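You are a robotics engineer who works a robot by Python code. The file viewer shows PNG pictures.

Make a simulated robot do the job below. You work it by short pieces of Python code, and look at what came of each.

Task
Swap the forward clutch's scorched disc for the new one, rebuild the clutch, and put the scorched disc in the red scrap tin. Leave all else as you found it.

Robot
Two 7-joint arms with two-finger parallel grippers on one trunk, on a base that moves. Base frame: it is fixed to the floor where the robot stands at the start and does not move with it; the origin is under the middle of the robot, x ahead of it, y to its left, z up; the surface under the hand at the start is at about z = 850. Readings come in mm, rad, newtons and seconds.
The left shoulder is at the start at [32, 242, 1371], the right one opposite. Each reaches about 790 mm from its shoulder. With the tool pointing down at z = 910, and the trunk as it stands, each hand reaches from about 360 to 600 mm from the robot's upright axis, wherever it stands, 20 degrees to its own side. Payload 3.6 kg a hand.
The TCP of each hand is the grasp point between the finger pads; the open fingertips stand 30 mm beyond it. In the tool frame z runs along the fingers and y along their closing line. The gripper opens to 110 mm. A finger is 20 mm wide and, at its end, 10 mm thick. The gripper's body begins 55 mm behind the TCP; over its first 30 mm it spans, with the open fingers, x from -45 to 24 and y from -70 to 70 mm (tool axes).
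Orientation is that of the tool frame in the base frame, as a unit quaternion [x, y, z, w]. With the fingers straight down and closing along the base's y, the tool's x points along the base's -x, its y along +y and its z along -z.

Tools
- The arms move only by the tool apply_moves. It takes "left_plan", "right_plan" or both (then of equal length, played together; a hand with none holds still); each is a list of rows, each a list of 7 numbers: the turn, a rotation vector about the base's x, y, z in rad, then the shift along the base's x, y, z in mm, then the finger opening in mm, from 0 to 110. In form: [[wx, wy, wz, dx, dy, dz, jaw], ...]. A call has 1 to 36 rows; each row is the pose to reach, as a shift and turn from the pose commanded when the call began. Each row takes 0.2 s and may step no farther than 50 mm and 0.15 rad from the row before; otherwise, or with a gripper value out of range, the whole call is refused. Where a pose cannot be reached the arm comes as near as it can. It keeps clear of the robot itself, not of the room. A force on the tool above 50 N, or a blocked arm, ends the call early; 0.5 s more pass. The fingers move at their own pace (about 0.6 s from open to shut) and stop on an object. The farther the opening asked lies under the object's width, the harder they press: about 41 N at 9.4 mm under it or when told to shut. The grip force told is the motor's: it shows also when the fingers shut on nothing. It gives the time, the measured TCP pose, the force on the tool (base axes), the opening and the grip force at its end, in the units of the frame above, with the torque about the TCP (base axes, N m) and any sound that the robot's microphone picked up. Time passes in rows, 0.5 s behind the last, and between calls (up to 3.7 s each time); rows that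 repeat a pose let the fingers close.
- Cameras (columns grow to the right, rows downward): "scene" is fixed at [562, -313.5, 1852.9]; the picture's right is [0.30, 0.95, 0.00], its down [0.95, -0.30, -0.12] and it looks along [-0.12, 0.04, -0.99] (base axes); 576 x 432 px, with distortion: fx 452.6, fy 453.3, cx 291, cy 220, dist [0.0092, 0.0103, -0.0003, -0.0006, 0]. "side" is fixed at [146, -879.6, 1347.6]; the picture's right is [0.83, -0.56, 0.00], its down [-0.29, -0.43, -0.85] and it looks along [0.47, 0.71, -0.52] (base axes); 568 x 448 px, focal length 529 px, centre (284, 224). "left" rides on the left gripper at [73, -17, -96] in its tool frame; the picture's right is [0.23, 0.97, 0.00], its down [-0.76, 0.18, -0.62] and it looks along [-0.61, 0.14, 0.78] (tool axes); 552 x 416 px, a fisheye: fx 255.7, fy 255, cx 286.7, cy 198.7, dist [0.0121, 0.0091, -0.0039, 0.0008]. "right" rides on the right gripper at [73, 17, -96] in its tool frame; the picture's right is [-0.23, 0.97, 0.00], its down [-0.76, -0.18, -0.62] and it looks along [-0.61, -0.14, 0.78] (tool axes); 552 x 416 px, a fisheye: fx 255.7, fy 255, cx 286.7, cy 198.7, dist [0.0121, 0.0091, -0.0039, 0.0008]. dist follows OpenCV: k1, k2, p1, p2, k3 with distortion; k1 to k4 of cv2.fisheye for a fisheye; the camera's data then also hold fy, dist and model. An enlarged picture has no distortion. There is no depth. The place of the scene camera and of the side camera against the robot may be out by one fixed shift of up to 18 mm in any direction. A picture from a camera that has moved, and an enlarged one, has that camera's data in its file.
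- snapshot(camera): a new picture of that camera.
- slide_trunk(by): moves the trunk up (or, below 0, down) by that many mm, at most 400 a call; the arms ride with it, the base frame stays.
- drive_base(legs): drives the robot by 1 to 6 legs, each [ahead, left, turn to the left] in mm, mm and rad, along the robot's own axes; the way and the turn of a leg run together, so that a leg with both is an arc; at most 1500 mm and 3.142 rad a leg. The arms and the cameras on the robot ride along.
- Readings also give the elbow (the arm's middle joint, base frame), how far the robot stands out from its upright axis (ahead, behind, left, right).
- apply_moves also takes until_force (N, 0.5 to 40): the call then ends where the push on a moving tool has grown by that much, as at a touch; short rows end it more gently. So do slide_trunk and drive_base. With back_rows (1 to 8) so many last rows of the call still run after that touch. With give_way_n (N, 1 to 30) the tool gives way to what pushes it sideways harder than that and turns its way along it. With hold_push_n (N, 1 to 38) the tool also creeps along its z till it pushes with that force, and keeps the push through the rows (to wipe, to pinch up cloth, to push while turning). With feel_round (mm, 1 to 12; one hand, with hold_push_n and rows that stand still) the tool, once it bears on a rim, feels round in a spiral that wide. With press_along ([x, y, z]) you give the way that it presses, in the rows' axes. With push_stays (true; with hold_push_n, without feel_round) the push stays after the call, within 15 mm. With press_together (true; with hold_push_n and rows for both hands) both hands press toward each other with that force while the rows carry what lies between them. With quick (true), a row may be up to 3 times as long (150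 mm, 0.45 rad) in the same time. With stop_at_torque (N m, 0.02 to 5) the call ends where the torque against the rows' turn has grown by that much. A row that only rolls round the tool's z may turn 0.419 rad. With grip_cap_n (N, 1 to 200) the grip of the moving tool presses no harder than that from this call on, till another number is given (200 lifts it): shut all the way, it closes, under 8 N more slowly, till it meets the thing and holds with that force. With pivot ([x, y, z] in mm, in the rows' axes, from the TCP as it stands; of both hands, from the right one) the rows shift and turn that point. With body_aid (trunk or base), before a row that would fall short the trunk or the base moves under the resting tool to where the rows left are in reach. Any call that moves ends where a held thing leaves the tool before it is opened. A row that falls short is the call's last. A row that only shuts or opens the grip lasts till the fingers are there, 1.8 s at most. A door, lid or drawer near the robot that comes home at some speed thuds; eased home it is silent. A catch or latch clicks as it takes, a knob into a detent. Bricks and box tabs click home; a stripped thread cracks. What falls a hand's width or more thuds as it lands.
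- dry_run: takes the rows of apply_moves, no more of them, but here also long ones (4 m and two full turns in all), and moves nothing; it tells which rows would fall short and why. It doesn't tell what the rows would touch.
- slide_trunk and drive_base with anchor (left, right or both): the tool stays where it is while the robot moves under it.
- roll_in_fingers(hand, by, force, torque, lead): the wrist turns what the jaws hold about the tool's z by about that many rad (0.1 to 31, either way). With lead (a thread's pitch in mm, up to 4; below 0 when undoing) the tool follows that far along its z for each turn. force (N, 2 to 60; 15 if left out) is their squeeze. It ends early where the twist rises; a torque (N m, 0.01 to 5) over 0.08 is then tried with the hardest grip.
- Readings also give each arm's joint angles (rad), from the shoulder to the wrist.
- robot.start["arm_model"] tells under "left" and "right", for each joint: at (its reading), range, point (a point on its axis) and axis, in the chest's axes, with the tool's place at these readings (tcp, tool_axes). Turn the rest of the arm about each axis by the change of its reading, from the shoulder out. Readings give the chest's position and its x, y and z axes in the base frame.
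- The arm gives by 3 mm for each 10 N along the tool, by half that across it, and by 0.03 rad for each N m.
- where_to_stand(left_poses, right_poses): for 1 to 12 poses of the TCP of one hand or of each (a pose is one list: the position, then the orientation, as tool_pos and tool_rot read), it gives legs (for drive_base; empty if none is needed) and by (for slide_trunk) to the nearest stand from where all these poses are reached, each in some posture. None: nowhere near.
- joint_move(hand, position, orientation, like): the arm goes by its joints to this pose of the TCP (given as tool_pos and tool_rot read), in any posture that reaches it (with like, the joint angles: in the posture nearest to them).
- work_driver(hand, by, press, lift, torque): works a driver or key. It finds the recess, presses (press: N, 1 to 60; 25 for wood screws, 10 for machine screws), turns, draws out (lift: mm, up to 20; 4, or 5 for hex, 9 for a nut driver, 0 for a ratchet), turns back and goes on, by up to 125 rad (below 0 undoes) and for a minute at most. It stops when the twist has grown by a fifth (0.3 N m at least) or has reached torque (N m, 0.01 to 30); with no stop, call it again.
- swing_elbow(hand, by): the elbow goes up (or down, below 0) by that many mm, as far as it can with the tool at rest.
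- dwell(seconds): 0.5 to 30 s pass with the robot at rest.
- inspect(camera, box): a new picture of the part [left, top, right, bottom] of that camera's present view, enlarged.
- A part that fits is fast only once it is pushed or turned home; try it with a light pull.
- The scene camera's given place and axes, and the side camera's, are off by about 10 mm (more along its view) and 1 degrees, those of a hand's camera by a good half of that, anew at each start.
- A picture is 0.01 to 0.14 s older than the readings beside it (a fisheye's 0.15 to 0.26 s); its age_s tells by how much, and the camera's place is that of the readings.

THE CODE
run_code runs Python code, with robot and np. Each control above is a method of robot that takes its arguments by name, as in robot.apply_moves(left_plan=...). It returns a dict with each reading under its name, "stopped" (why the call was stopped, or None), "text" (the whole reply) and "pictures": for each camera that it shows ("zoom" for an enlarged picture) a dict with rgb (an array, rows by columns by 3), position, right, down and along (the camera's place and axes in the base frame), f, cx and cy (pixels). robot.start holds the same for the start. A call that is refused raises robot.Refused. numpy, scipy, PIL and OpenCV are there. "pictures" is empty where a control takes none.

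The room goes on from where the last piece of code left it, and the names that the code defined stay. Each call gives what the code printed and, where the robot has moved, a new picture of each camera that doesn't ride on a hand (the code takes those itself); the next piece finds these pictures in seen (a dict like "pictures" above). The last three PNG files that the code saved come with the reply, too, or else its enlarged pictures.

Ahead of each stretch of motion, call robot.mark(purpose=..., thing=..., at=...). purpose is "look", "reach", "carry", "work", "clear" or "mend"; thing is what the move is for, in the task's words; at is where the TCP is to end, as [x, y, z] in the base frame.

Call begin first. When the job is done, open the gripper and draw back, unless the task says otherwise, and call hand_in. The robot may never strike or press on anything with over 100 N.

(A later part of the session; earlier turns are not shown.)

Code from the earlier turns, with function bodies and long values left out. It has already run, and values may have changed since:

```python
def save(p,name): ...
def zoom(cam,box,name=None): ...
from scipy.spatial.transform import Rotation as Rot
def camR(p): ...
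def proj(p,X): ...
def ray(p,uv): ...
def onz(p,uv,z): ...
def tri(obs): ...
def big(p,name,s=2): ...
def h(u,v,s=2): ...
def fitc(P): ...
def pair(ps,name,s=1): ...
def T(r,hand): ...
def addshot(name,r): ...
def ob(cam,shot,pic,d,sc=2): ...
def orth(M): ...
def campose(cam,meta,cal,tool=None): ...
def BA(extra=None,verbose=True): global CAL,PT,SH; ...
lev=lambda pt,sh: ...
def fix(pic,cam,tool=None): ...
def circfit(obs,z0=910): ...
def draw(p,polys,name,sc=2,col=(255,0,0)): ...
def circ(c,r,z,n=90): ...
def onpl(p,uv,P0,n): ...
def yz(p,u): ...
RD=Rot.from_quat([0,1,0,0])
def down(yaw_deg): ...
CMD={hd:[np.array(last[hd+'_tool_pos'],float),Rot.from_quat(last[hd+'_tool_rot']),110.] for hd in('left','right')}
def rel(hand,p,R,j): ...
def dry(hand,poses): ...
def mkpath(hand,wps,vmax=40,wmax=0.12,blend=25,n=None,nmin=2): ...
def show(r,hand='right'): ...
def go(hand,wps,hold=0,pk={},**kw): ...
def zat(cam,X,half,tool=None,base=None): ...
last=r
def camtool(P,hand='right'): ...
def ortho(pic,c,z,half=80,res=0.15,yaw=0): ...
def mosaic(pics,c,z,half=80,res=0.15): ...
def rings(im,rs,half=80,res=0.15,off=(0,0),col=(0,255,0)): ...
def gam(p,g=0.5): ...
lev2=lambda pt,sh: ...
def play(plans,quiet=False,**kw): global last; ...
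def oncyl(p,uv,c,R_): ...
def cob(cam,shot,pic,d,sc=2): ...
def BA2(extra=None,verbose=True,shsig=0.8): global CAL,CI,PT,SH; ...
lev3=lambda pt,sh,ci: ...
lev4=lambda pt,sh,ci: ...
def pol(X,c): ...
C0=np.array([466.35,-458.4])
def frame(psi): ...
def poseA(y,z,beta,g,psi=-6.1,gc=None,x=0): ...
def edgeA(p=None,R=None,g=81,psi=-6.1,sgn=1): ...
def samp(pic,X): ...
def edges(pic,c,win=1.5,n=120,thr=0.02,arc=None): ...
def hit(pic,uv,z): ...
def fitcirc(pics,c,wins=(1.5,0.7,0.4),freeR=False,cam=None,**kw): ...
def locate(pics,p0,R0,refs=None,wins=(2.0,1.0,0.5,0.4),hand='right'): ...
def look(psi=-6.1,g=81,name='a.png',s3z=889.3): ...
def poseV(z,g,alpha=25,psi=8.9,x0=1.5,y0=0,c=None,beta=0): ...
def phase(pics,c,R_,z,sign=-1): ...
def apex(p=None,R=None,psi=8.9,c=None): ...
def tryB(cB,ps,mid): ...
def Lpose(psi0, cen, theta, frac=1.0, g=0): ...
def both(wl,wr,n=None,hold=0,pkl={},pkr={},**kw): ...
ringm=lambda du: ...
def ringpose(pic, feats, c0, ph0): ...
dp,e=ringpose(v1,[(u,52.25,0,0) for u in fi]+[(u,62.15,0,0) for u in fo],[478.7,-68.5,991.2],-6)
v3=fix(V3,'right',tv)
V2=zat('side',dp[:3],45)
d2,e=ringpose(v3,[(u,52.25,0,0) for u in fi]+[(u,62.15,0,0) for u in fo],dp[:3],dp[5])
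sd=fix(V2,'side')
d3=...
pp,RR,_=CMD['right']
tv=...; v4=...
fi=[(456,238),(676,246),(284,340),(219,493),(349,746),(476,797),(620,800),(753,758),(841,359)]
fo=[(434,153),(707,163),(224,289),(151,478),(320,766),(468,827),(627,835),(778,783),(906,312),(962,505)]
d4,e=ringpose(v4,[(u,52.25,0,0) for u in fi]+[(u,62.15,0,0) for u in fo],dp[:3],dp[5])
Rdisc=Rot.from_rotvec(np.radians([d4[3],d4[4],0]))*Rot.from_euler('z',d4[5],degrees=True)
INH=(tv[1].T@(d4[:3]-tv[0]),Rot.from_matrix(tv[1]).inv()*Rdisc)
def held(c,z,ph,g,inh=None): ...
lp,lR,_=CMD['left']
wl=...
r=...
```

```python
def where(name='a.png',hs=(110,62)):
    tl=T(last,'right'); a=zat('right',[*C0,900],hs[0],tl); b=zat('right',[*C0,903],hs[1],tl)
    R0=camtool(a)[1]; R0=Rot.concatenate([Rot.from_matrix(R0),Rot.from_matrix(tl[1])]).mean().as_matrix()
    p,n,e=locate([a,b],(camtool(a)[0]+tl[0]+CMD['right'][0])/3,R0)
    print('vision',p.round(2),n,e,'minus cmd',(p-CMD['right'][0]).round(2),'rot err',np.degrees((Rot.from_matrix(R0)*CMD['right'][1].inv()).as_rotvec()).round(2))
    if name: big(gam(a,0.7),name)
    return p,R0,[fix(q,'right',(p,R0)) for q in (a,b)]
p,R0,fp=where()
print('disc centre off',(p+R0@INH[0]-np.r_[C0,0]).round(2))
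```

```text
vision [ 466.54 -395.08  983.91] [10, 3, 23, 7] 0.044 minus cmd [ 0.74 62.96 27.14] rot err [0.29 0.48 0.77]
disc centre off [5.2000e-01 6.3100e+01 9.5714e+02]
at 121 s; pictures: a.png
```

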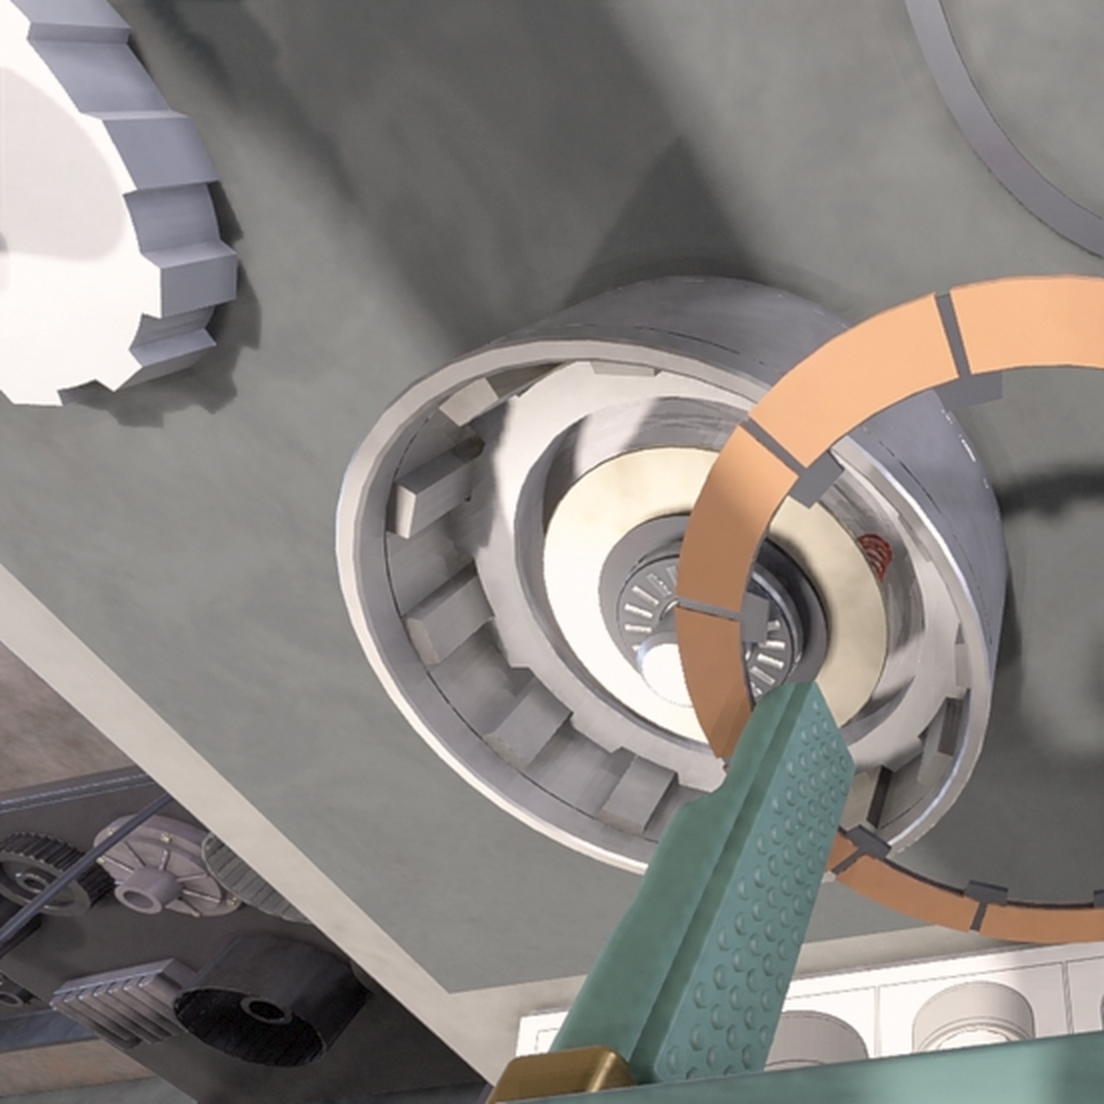

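```python
print(last['text'][:600]); print({k:v for k,v in last.items() if k not in('text','pictures') and not k.startswith(('left','right'))})
ct=camtool(zat('right',[*C0,900],60,T(last,'right')))
CMD['right']=[(np.array(last['right_tool_pos'])+ct[0])/2+[-0.3,-0.5,0],Rot.concatenate([Rot.from_matrix(ct[1]),Rot.from_quat(last['right_tool_rot'])]).mean(),82]
CMD['left']=[np.array(last['left_tool_pos']),Rot.from_quat(last['left_tool_rot']),20]
print(CMD['right'][0],ct[0])
```

```text
t: 120.8
left_tool_pos: [387.9, 114.9, 1073.1]
left_tool_rot: [0.705, 0.36, 0.275, 0.546]
left_ft_force: [-0.2, 0.2, 0.6]
left_moment: [-0.02, 0.0, 0.01]
left_finger_gap: 19.6
left_finger_force: 0.0
left_joint angles: [1.421, 1.028, -2.058, 2.508, -0.232, -1.096, 0.464]
left_elbow: [225.3, 494.2, 1217.9]
left hand out of reach, approached as far as the arm can: row 11 (row 11: joint 4 at its end (1 is at the shoulder); short by 14.0 mm and 0.052 rad)
right_tool_pos: [468.9, -364.7, 996.1]
right_tool_rot: [0.053, 0.999, -0.002, -0.005]
right_ft_force: [0.4, -0.1, -1.8]
right_moment: [-0.01, 0.0
{'stopped': None, 't': 120.8, 'trunk travel left (down, up)': [-387.0, 376.0], 'robot x, y, heading': [-0.3, 3.5, -0.001], 'stands out': [531.0, 278.0, 565.0, 504.0], 'chest position': [29.8, -0.6, 1275.7], 'chest axes': [[0.9967, 0.0001, -0.0806], [0.0, 1.0, 0.0001], [0.0806, -0.0001, 0.9967]]}
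[ 468.28959174 -365.00766421  995.45374706] [ 468.27918349 -364.31532842  994.80749412]
at 121 s; pictures: 281_zoom.png
```

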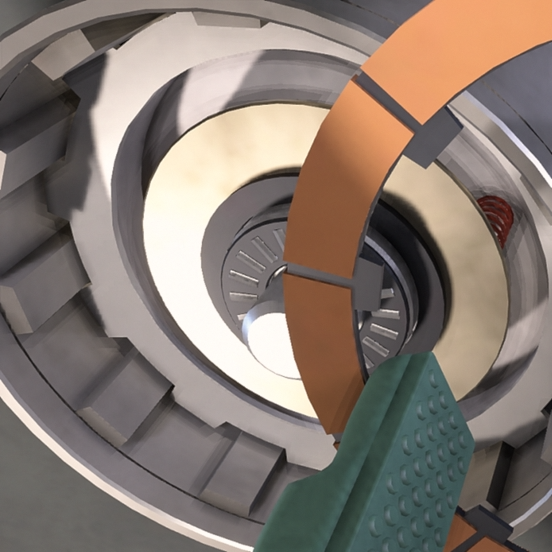

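```python
import re
_play=play
def play(plans,quiet=False,**kw):
    r=_play(plans,quiet=quiet,**kw)
    m=re.search(r'out of reach[^\n]*?row (\d+)',r['text'])
    if m:
        print('FELL SHORT:',re.search(r'[^\n]*out of reach[^\n]*',r['text']).group(0)); k=int(m.group(1))-1
        for hd,ps in plans.items():
            CMD[hd]=[np.array(ps[k][0],float),ps[k][1],ps[k][2]]
            if hd+' hand out of reach' in r['text']: CMD[hd][:2]=[np.array(r[hd+'_tool_pos'],float),Rot.from_quat(r[hd+'_tool_rot'])]
    return r
INH=(INH[0],RD.inv()*Rot.from_euler('z',0.76,degrees=True))
r=go('right',[held(C0+[0,6],955,-6.1,82),held(C0,940,-6.1,82),held(C0,924,-6.1,82)],pk=dict(vmax=28,blend=10),hold=2)
```

```text
t 122.8 right pos [ 465.4 -454.8  950.1] err [-0.3  3.5 -0.7] [-0.36 -0.21 -0.25] F [-0.9, 0.2, -0.3] M [0.01, 0.0, 0.03] gap 78.4 gf 0.1 STOP: None []
at 123 s; pictures: scene, side
```

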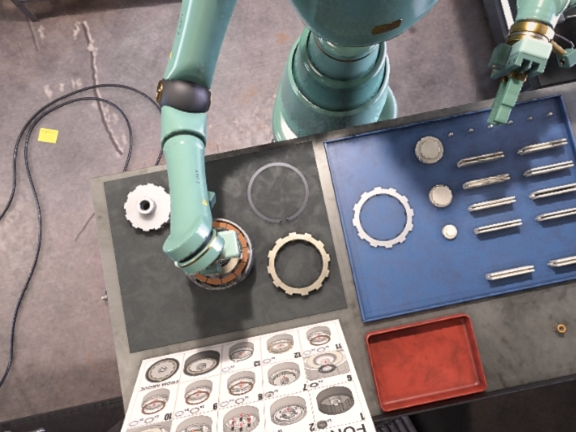

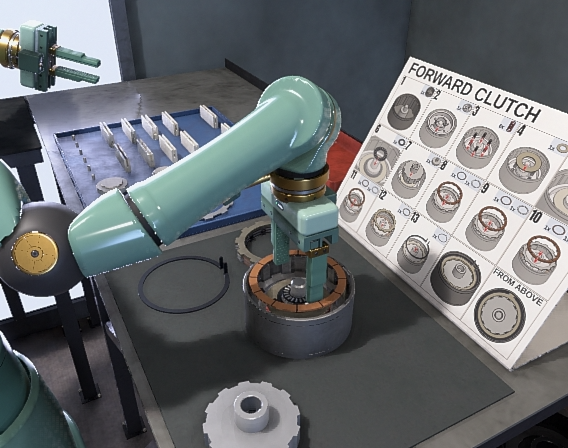

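```python
p,R0,fp=where()
print('disc centre off',(p+R0@INH[0]-np.r_[C0,0]).round(2))
print('disc outer',fitcirc(fp[:1],[*(p+R0@INH[0]),62.15],freeR=True),'teeth',phase(fp[:1],(p+R0@INH[0])[:2],50.2,(p+R0@INH[0])[2]-0.5))
Sst=fix(zoom('scene',[260,225,340,300]),'scene'); big(gam(Sst,0.6),'b.png',1)
```

```text
vision [ 465.66 -455.89  950.24] [61, 37, 96, 81] 0.005 minus cmd [-0.06  2.42 -0.53] rot err [-0.39 -0.17 -0.25]
disc centre off [2.0000e-02 2.2300e+00 9.2348e+02]
disc outer (array([ 466.33245544, -456.06655066,  923.47686509,   62.25247691]), 31, 0.03256482004830019) teeth -3.17
at 123 s; pictures: a.png, b.png
```

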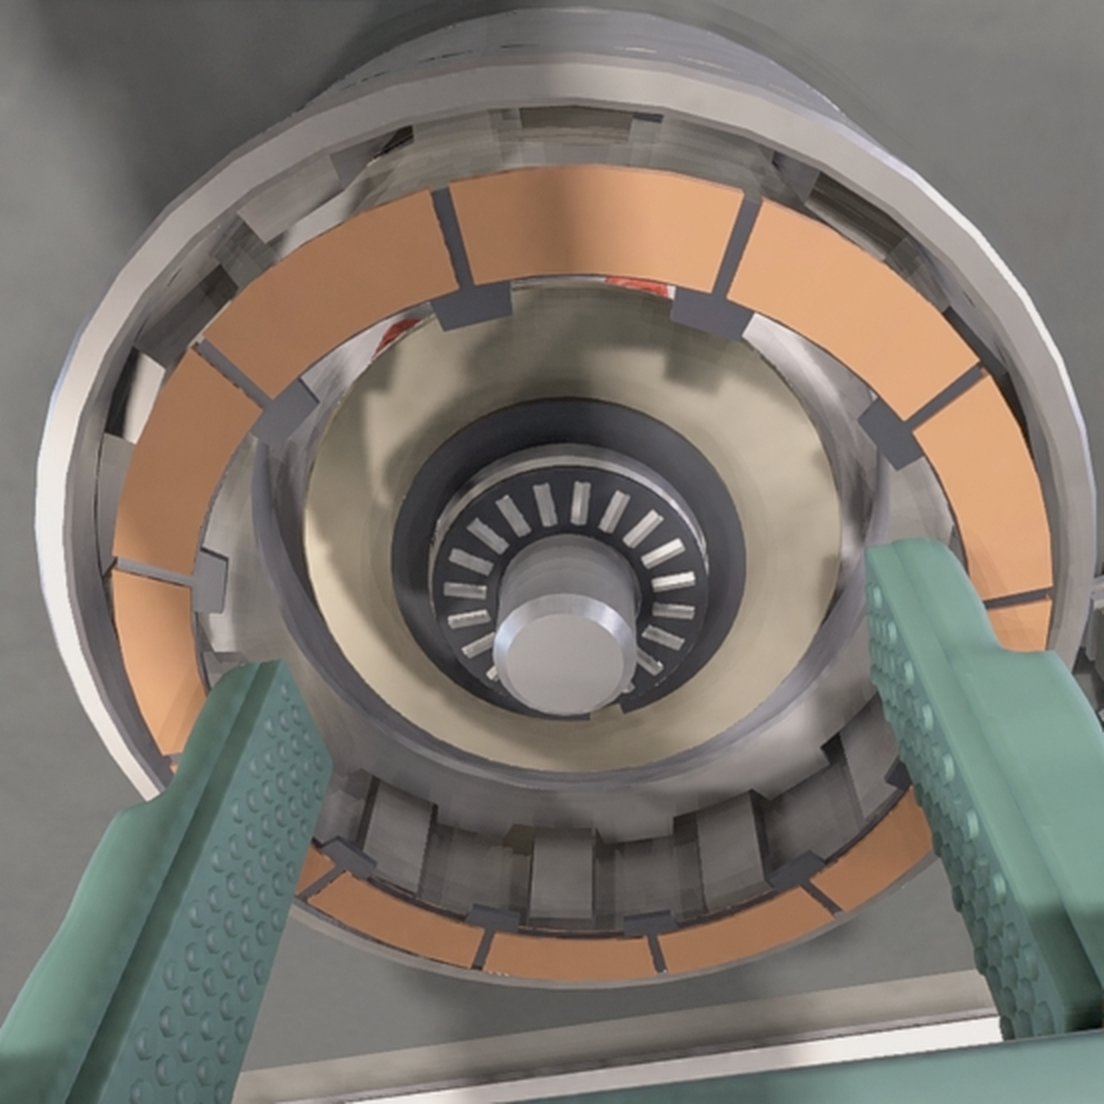

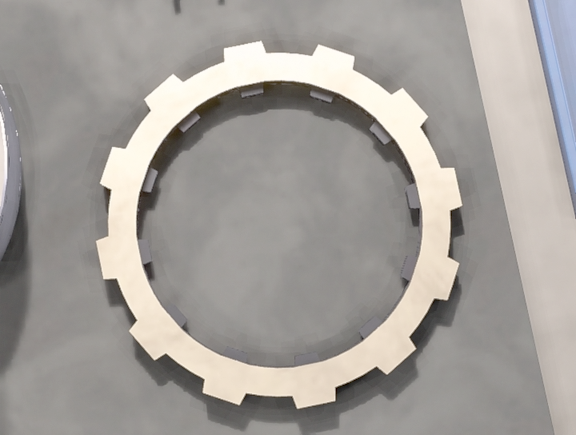

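```python
cc=p+R0@INH[0]; print('grooves',phase(fp[:1],cc[:2],57,cc[2]))
CMD['right'][0]=p.copy(); CMD['right'][1]=Rot.from_matrix(R0)
r=play({'right':[held(C0,z,-6.1,82) for z in (920,916,913,912.5,912.5,912.5)]})
p,R0,fp=where(name=None); cc=p+R0@INH[0]
print('disc centre off',(cc-np.r_[C0,0]).round(2),'grooves',phase(fp[:1],cc[:2],57,cc[2]),fitcirc(fp[:1],[*cc,62.15],freeR=True))
```

```text
grooves -8.47
t 124.1 right pos [ 465.9 -458.9  940.1] err [ 0.2 -0.6  0.8] [ 0.35  0.09 -0.25] F [0.4, -1.3, 0.0] M [-0.02, -0.04, 0.01] gap 78.4 gf 0.0 STOP: None []
vision [ 465.46 -458.72  938.86] [73, 58, 87, 88] 0.047 minus cmd [-0.26 -0.41 -0.41] rot err [ 0.28  0.12 -0.26]
disc centre off [-3.1000e-01 -2.9000e-01  9.1209e+02] grooves -7.99 (array([ 466.04167597, -458.44940419,  912.09277674,   62.22982769]), 39, 0.034806682148577295)
at 124 s; pictures: scene, side, 288_zoom.png, 289_zoom.png
```

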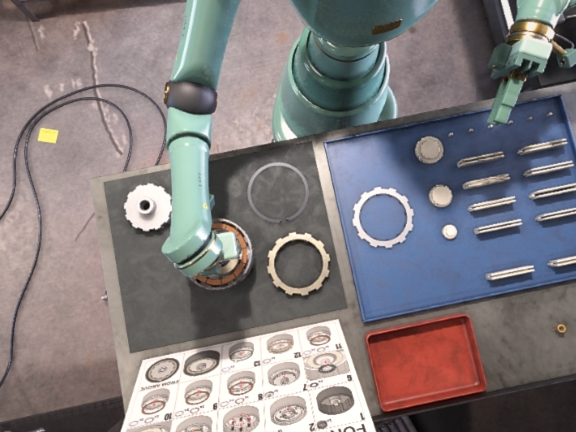

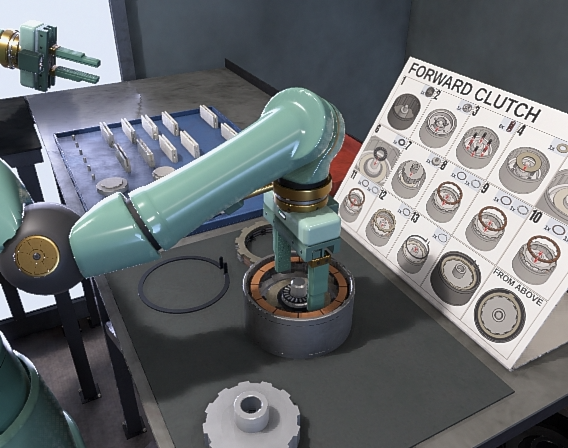

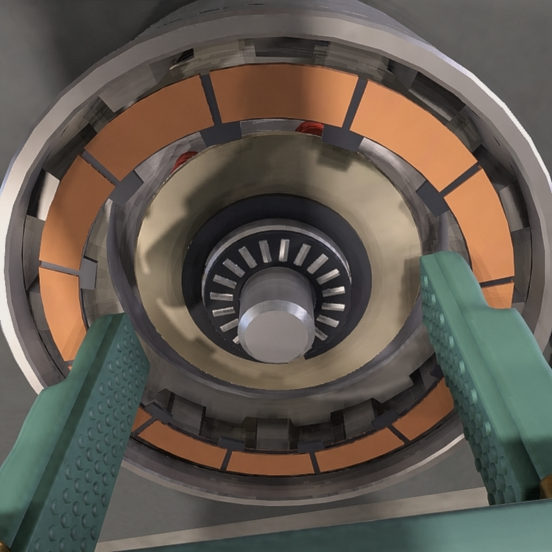

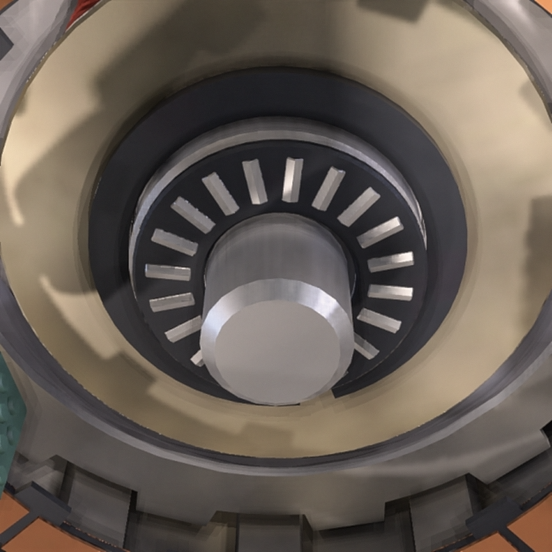

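```python
an=[pol(onz(fp[0],u,cc[2]),cc[:2]) for u in [(210,100),(355.5,102),(97,168),(60,270),(463,180),(227,461),(315,462)]]; print(an)
ph=np.mean([(a[1]+6.1+15)%30-15 for a in an]); print('phase error',round(ph,2))
PH=-6.1-np.clip(ph,-1.5,1.5)
r=play({'right':[held(C0+[0.2,0.1],z,PH,82) for z in (910,907.5,905,901,897,894.5,893.3,892.3,891.3,890.3,889.3)]},until_force=3.5)
p,R0,fp=where(); cc=p+R0@INH[0]; print('disc centre off',(cc-np.r_[C0,0]).round(2))
```

```text
[(57.25, 173.8), (57.81, 143.4), (57.62, -156.1), (56.79, -126.3), (57.88, 112.9), (57.73, -35.9), (57.41, -6.1)]
phase error -0.23
t 126.5 right pos [ 466.8 -456.7  921.5] err [ 0.9  1.5 -0. ] [ 0.13  0.22 -0.14] F [-1.6, 0.3, 2.4] M [-0.06, 0.03, 0.0] gap 78.4 gf 0.0 STOP: stopped in row 10 (right hand): the force on the tool changed by as much as was asked; the commanded pose now lies on the row's line, as far along as the tool got []
vision [ 466.63 -458.7   920.42] [79, 56, 88, 82] 0.048 minus cmd [ 0.71 -0.49 -1.1 ] rot err [ 0.15  0.25 -0.05]
disc centre off [ 7.9000e-01 -3.2000e-01  8.9365e+02]
at 127 s; pictures: scene, side, a.png
```

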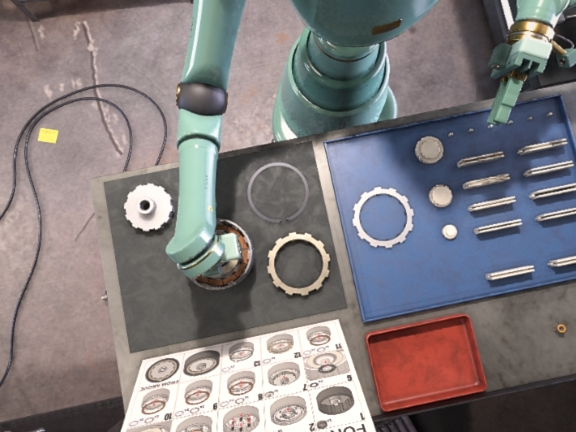

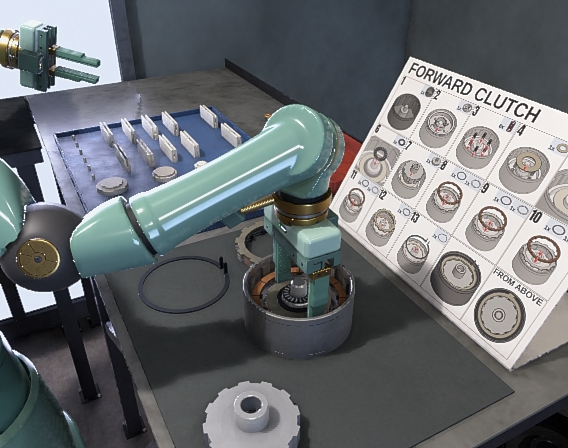

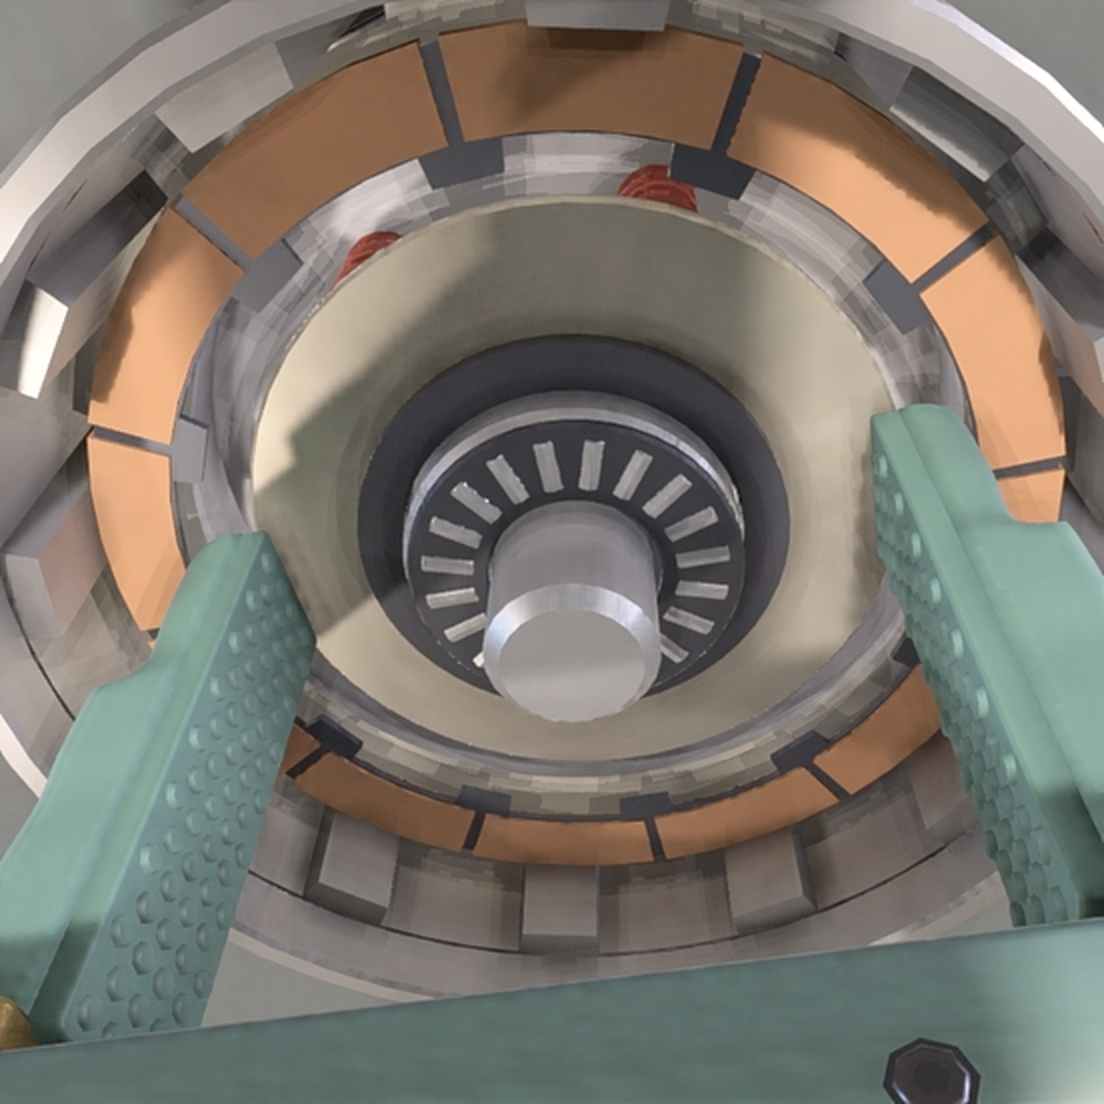

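```python
pp,RR,_=CMD['right']; pp=pp+[-1.0,0.4,0.4]
r=play({'right':[(pp,RR,82),(pp,RR,82)]})
p,R0,fp=where(name=None); cc=p+R0@INH[0]; print('disc centre off',(cc-np.r_[C0,0]).round(2))
if np.hypot(*(cc[:2]-C0))<0.65:
    robot.mark(purpose='clear',thing="new disc",at=[*C0,965])
    r=play({'right':[(pp,RR,68),(pp+[0,0,3],RR,68)]})
    p,R0,fp=where(); f=fitcirc(fp[:1],[*C0,886.8,52.3],freeR=True); print(f,f[0][:2]-C0)
    N2c=zoom('side',[262,262,332,312]); big(gam(N2c,0.7),'b.png')
```

```text
t 127.0 right pos [ 467.7 -458.7  921.4] err [ 2.8 -0.9 -0.5] [ 0.12  0.11 -0.02] F [-1.2, 0.1, -0.7] M [0.0, -0.02, 0.03] gap 78.4 gf 0.2 STOP: None []
vision [ 466.35 -458.6   920.47] [80, 65, 87, 82] 0.042 minus cmd [ 1.43 -0.79 -1.45] rot err [0.14 0.13 0.03]
disc centre off [ 5.600e-01 -2.300e-01  8.937e+02]
t 128.1 right pos [ 467.1 -458.2  925.6] err [ 2.2 -0.4  0.7] [ 0.12  0.11 -0.02] F [-0.5, 0.6, 0.4] M [-0.05, 0.0, 0.03] gap 68.4 gf 0.0 STOP: None []
vision [ 465.67 -459.14  923.36] [88, 43, 90, 85] 0.03 minus cmd [ 0.75 -1.34 -1.55] rot err [0.13 0.16 0.02]
(array([ 465.57307624, -458.83149955,  886.8       ,   52.12914591]), 42, 0.025435327991097267) [-0.77692376 -0.43149955]
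at 128 s; pictures: scene, side, a.png, b.png
```

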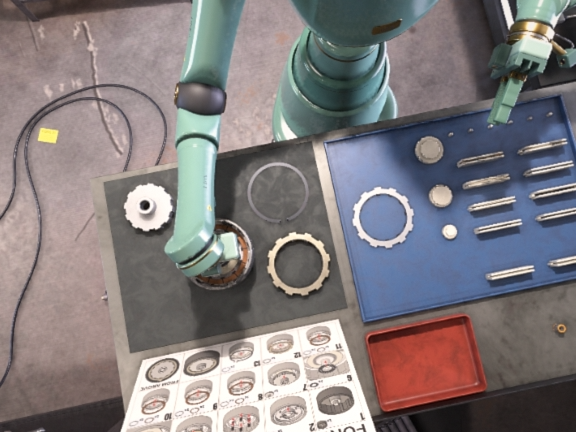

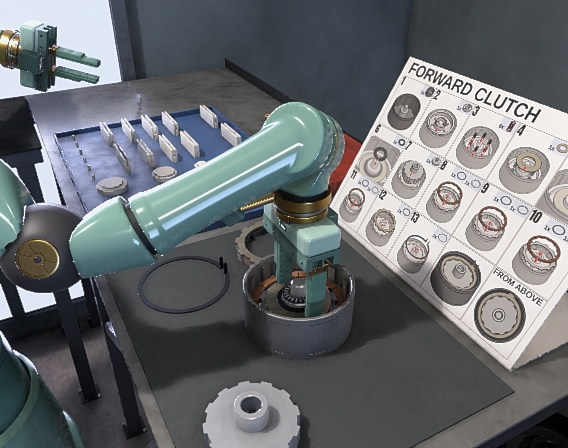

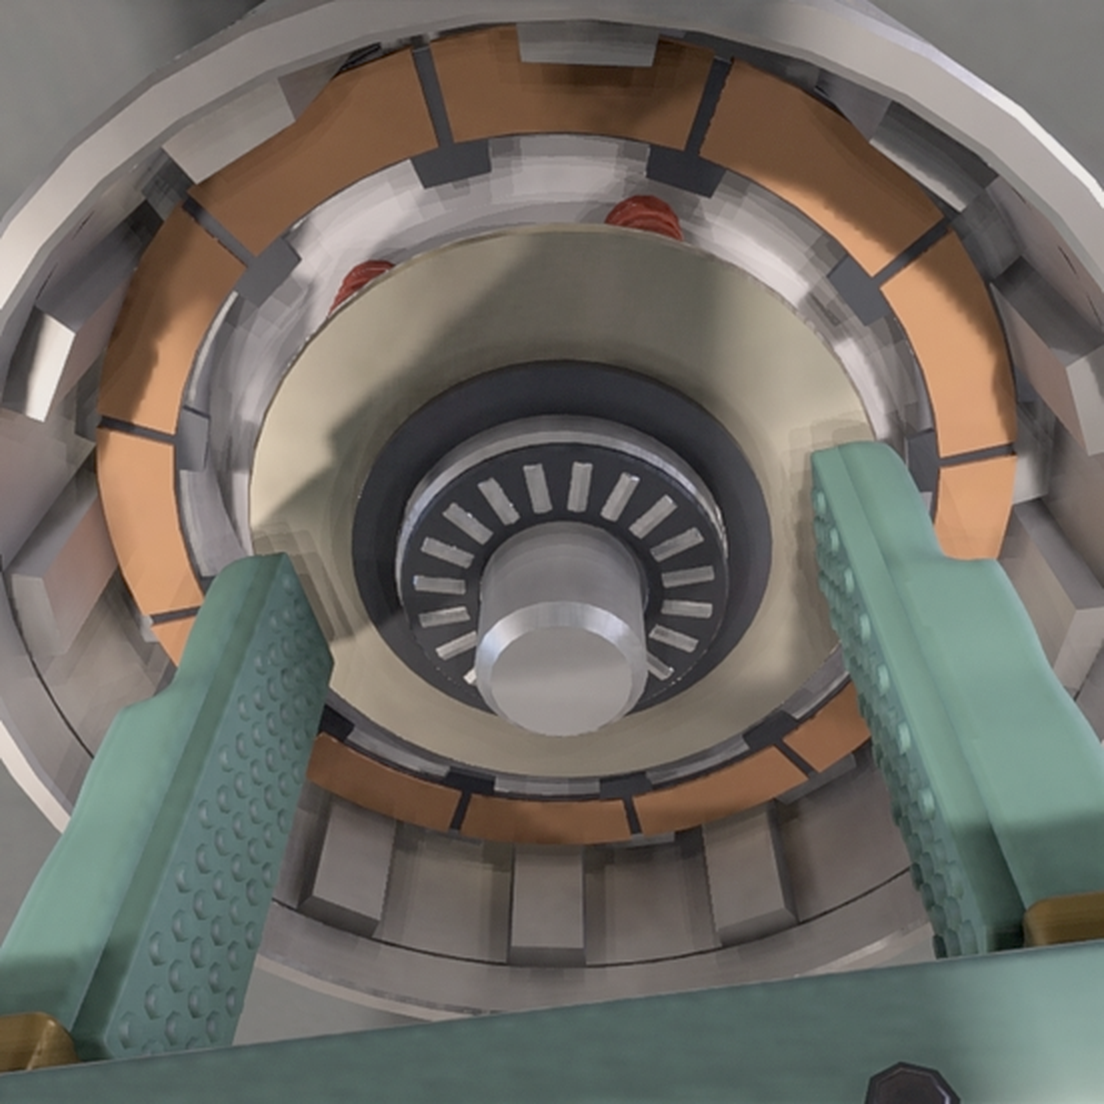

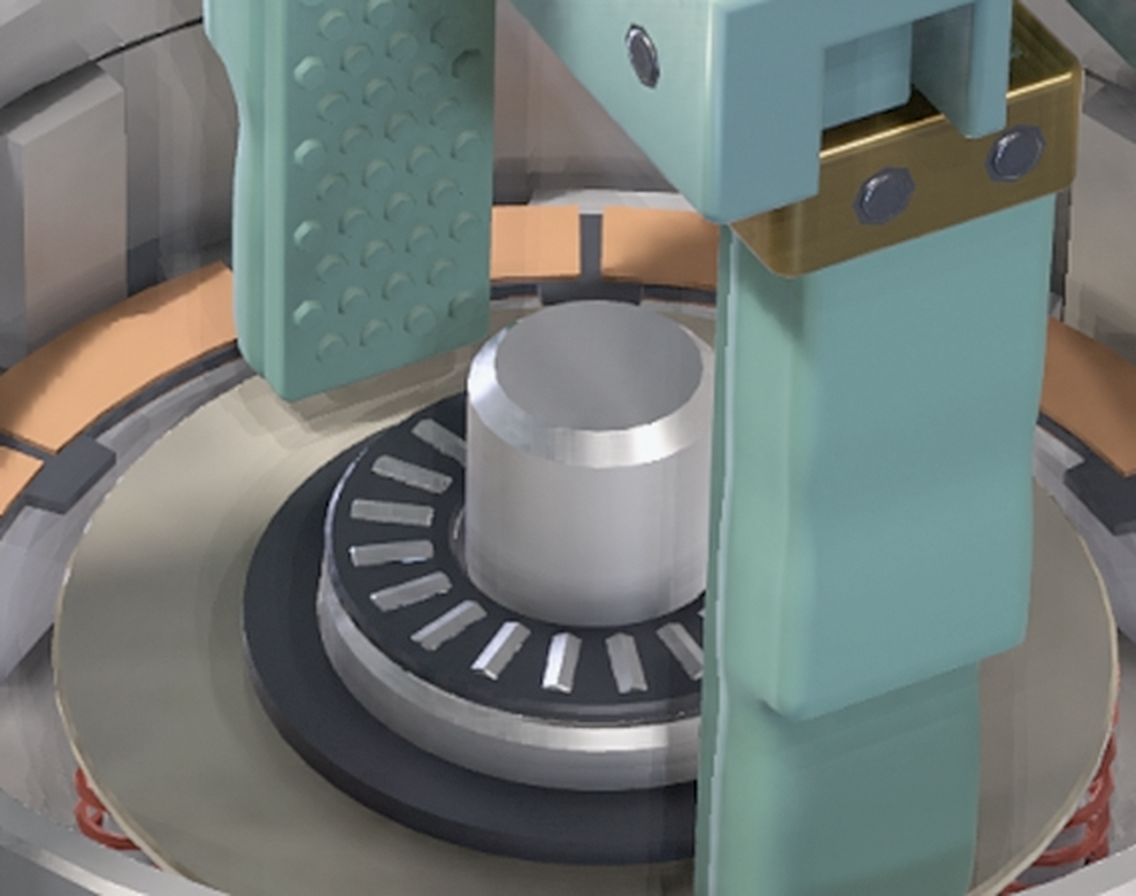

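```python
import dis
p=robot.snapshot(camera='right')['pictures']['right']
big(p,'a.png')
s=robot.snapshot(camera='scene')['pictures']['scene']
big(s,'b.png')
z=zat('scene',np.array([495,-97,857.]),70)
print(type(z), z.keys() if isinstance(z,dict) else None)
big(z,'c.png',1)
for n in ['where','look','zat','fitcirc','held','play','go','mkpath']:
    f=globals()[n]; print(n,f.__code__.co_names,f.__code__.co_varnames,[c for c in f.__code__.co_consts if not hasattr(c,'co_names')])
```

```text
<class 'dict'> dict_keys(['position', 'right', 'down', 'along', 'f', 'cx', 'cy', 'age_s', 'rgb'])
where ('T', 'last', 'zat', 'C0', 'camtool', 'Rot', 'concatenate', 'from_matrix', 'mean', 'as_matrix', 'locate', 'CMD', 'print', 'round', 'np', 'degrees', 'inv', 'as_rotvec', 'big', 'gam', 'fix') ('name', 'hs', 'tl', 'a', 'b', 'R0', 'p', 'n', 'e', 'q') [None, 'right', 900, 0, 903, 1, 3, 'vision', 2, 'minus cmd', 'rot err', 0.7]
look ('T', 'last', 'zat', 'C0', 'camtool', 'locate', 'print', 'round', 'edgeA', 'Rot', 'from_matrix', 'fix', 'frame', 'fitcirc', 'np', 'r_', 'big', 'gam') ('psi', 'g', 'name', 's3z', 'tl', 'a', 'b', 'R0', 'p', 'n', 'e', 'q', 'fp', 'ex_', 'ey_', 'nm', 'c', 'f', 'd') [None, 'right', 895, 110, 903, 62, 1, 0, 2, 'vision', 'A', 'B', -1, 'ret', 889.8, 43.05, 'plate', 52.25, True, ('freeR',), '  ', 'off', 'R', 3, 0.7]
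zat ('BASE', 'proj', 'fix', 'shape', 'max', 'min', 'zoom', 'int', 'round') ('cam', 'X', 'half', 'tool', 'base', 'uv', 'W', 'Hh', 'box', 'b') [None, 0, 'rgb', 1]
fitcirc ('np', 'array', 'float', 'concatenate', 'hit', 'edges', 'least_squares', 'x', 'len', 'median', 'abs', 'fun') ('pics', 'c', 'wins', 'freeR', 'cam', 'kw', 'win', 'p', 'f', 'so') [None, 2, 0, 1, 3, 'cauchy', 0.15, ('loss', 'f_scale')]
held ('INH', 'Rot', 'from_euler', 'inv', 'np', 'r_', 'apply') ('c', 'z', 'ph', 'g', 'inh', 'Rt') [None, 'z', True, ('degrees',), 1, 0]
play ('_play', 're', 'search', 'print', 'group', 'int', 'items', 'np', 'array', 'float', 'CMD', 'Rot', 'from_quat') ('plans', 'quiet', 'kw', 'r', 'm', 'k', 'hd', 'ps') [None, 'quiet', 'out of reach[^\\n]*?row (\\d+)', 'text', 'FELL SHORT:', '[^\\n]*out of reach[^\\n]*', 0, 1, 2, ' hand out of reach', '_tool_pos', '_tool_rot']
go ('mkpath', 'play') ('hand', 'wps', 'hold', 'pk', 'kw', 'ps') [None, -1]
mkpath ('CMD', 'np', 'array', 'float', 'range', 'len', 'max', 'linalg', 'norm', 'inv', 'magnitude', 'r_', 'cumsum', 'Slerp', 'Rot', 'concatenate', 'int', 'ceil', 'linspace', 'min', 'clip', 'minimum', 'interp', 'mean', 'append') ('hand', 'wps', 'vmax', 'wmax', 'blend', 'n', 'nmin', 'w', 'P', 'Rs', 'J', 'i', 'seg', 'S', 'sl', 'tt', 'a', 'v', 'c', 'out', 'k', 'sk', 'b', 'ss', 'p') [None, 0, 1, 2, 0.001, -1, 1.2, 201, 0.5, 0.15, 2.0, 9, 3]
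at 128 s; pictures: a.png, b.png, c.png
```

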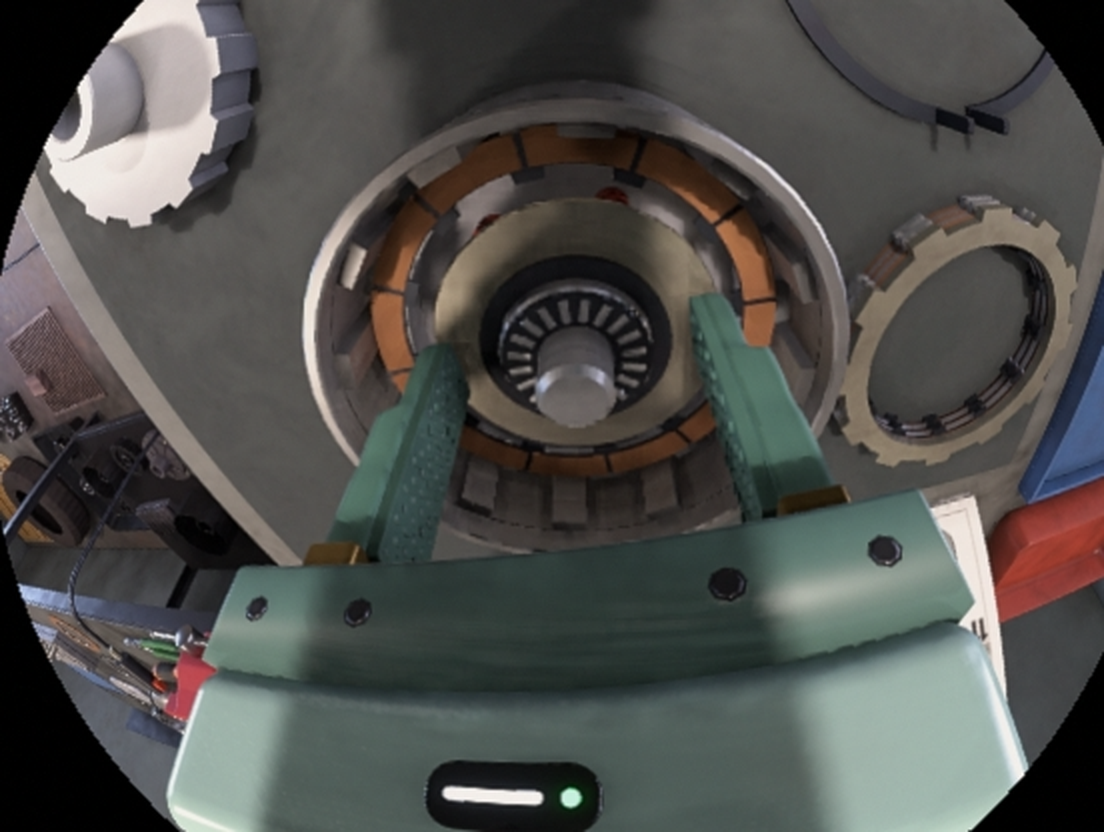

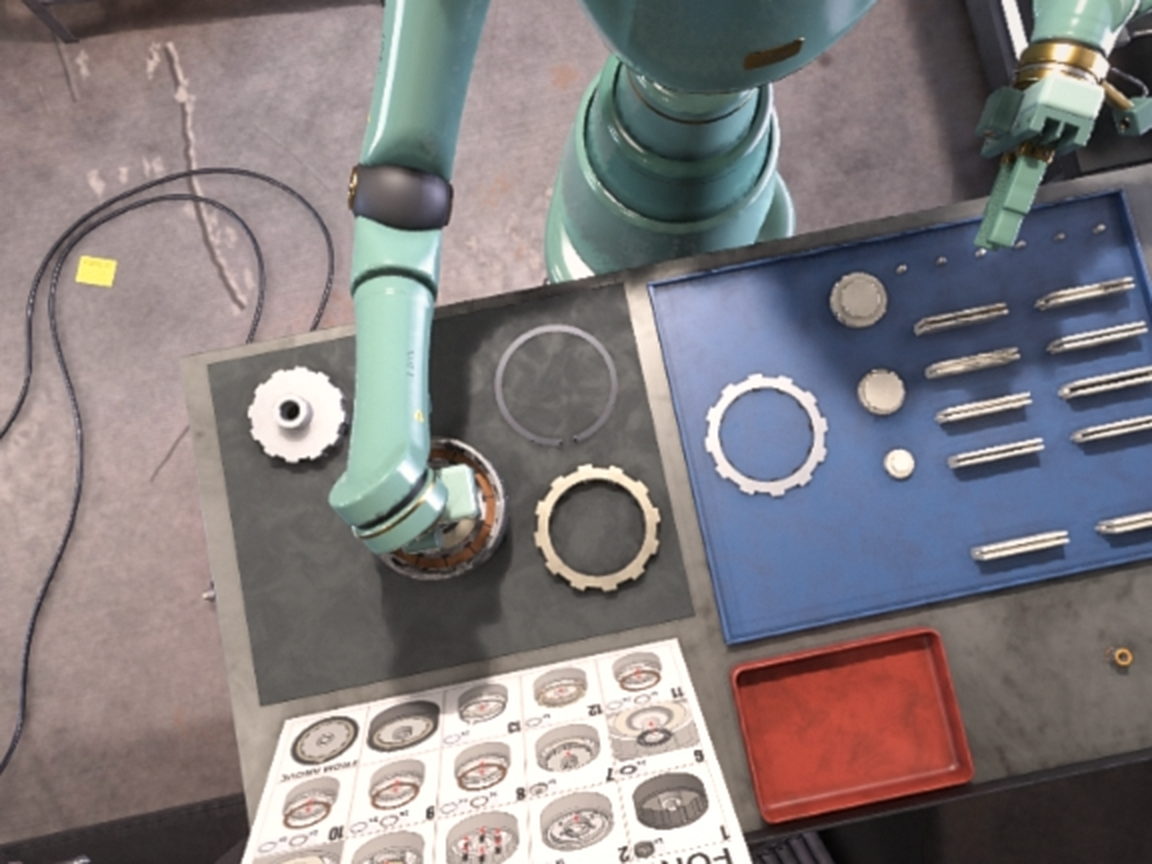

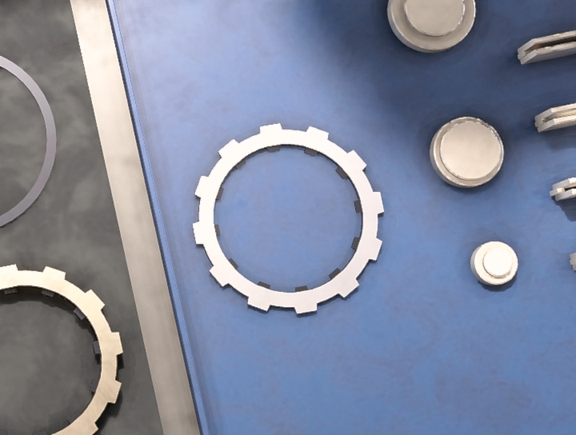

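```python
pv,R0v,fpv=where('a.png')
print(type(fpv), len(fpv) if hasattr(fpv,'__len__') else None)
tl=T(last,'right')
print(tl)
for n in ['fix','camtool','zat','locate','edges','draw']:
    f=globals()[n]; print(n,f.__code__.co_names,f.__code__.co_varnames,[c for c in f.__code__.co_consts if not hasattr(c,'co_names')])
```

```text
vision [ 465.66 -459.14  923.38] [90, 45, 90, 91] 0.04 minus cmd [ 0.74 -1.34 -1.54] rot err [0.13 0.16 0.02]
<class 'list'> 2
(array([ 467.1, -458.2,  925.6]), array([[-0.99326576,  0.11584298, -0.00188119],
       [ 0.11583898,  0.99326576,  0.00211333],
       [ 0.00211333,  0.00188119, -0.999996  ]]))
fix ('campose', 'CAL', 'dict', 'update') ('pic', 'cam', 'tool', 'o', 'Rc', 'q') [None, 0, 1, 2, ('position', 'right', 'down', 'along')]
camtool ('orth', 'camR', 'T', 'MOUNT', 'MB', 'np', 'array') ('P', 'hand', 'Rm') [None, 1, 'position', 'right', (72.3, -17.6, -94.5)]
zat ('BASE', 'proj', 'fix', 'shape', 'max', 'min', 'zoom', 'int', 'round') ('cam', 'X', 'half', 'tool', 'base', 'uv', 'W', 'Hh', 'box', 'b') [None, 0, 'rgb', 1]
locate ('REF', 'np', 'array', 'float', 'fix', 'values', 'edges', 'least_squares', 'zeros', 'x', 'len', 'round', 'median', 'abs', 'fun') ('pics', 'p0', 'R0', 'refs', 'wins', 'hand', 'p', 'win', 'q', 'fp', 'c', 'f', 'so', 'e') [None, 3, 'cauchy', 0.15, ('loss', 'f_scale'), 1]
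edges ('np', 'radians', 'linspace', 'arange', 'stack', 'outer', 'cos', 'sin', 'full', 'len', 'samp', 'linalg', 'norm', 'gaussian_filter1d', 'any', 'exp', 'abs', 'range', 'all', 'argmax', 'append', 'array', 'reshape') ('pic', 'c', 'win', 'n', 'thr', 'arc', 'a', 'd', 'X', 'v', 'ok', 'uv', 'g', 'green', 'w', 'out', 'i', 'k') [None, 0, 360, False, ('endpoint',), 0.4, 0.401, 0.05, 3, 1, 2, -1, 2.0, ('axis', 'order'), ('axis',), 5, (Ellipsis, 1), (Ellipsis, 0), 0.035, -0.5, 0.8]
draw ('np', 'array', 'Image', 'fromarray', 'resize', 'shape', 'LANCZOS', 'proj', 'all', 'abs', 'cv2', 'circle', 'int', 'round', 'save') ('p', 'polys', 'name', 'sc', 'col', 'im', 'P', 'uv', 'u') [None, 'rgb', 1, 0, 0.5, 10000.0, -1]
at 128 s; pictures: a.png
```

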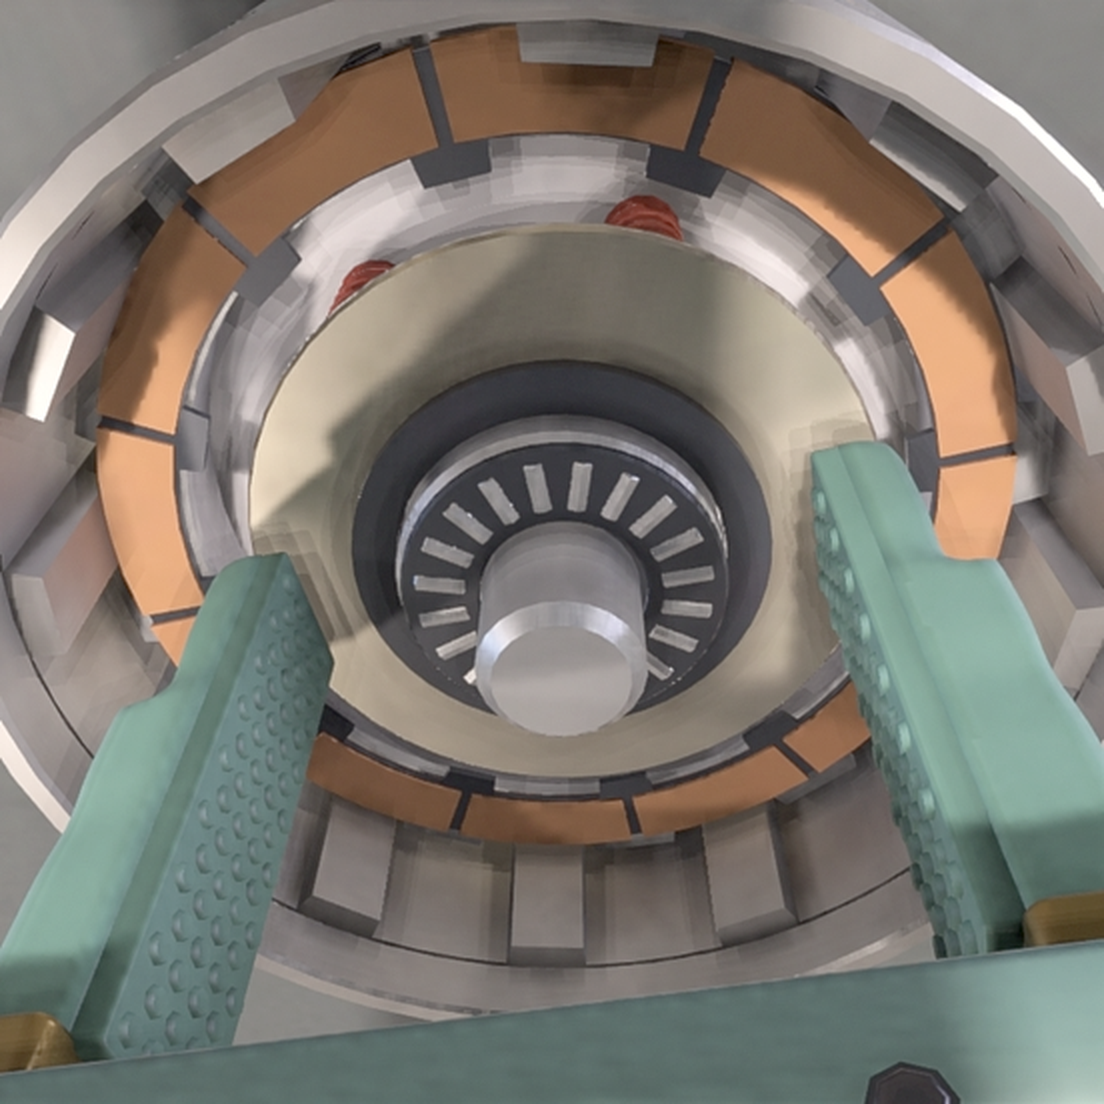

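```python
P=fpv[1]
G=[((420,48),(447,146)),((724,60),(692,152)),((948,224),(875,281)),((1015,450),(938,461)),((188,200),(252,262)),((98,421),(175,438)),((150,619),(200,611)),((455,829),(466,795)),((637,833),(629,798)),((812,774),(778,743))]
O=np.array([onz(P,h(*g[0]),886.8) for g in G]); I=np.array([onz(P,h(*g[1]),886.8) for g in G])
for o,i in zip(O,I): print(np.round(pol(o,C0),2),np.round(pol(i,C0),2))
from scipy.optimize import least_squares
def fitg(O,I):
    def f(x):
        out=[]
        for S,R in ((O,x[3]),(I,x[4])):
            for p in S:
                a=np.degrees(np.arctan2(p[1]-x[1],p[0]-x[0])); k=np.round((a-x[2])/30); aa=np.radians(x[2]+30*k)
                out+= [p[0]-x[0]-R*np.cos(aa),p[1]-x[1]-R*np.sin(aa)]
        return out
    s=least_squares(f,[C0[0],C0[1],-6,62,52],loss='cauchy',f_scale=0.3); return s.x,np.abs(s.fun).mean()
x,e=fitg(O,I); print(x[:2]-C0[:2],x[2:],e)
```

```text
[ 31.95 179.  ] [  25.39 -179.6 ]
[ 30.97 143.9 ] [ 24.64 143.8 ]
[ 30.51 108.4 ] [ 24.5 107.1]
[30.8 73.4] [25.44 71.9 ]
[  32.55 -147.5 ] [  26.87 -145.1 ]
[  33.89 -115.2 ] [  28.54 -113.5 ]
[ 34.88 -86.3 ] [ 31.07 -84.8 ]
[ 35.82 -35.3 ] [ 32.06 -35.4 ]
[ 35.09 -11.3 ] [ 31.3 -11.7]
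[33.96 13.9 ] [29.76 12.6 ]
[ 14.7573103  -20.13660819] [-51.25975598  50.11700815  39.49439411] 9.539945978708522
at 128 s; pictures: none, as the robot has not moved
```

```python
P=fpv[0]
O=np.array([onz(P,h(*g[0]),886.8) for g in G]); I=np.array([onz(P,h(*g[1]),886.8) for g in G])
for o,i in zip(O,I): print(np.round(pol(o,C0),2),np.round(pol(i,C0),2))
x,e=fitg(O,I); print(x[:2]-C0[:2],x[2:],e)
```

```text
[ 62.8 174.8] [ 52.97 174.9 ]
[ 62.22 144.9 ] [ 52.78 145.  ]
[ 61.94 114.9 ] [ 52.19 115.3 ]
[61.37 84.4 ] [51.5 85.2]
[  62.65 -155.9 ] [  53.37 -155.6 ]
[  63.16 -126.  ] [  53.34 -126.5 ]
[ 62.56 -96.7 ] [ 54.69 -96.5 ]
[ 61.06 -36.7 ] [ 52.43 -37.  ]
[60.44 -6.6 ] [51.71 -6.4 ]
[60.94 23.7 ] [51.49 23.7 ]
[-0.80151782 -0.589873  ] [-5.92857117 61.9072199  52.42008435] 0.19800972074608017
at 128 s; pictures: none, as the robot has not moved
```

```python
c=CMD['right'][0].copy()
cB=np.array([495.,-97.])
w=[(np.array([c[0],c[1],972.]),CMD['right'][1],68),(np.array([cB[0],cB[1]-40,950.]),down(-6.5),81),(np.array([cB[0],cB[1],925.]),down(-6.5),81),(np.array([cB[0],cB[1],897.]),down(-6.5),81)]
ps=mkpath('right',w,vmax=40,blend=20)
for p_ in ps: print(np.round(p_[0],1),round(p_[2],1))
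print(dry('right',ps))
```

```text
[ 464.9 -457.8  936. ] 68.0
[ 465.  -456.5  958.9] 68.0
[ 467.  -436.   970.5] 68.9
[ 470.1 -402.1  968.2] 70.3
[ 473.3 -368.2  965.9] 71.6
[ 476.5 -334.3  963.5] 73.0
[ 479.7 -300.4  961.2] 74.4
[ 482.9 -266.5  958.9] 75.8
[ 486.  -232.6  956.6] 77.1
[ 489.2 -198.7  954.2] 78.5
[ 492.4 -164.8  951.9] 79.9
[ 494.7 -132.2  945.4] 81.0
[ 495.  -105.4  927.7] 81.0
[495.  -97.  908.1] 81.0
[495. -97. 897.] 81.0
every row is in reach
None
at 128 s; pictures: scene, side
```

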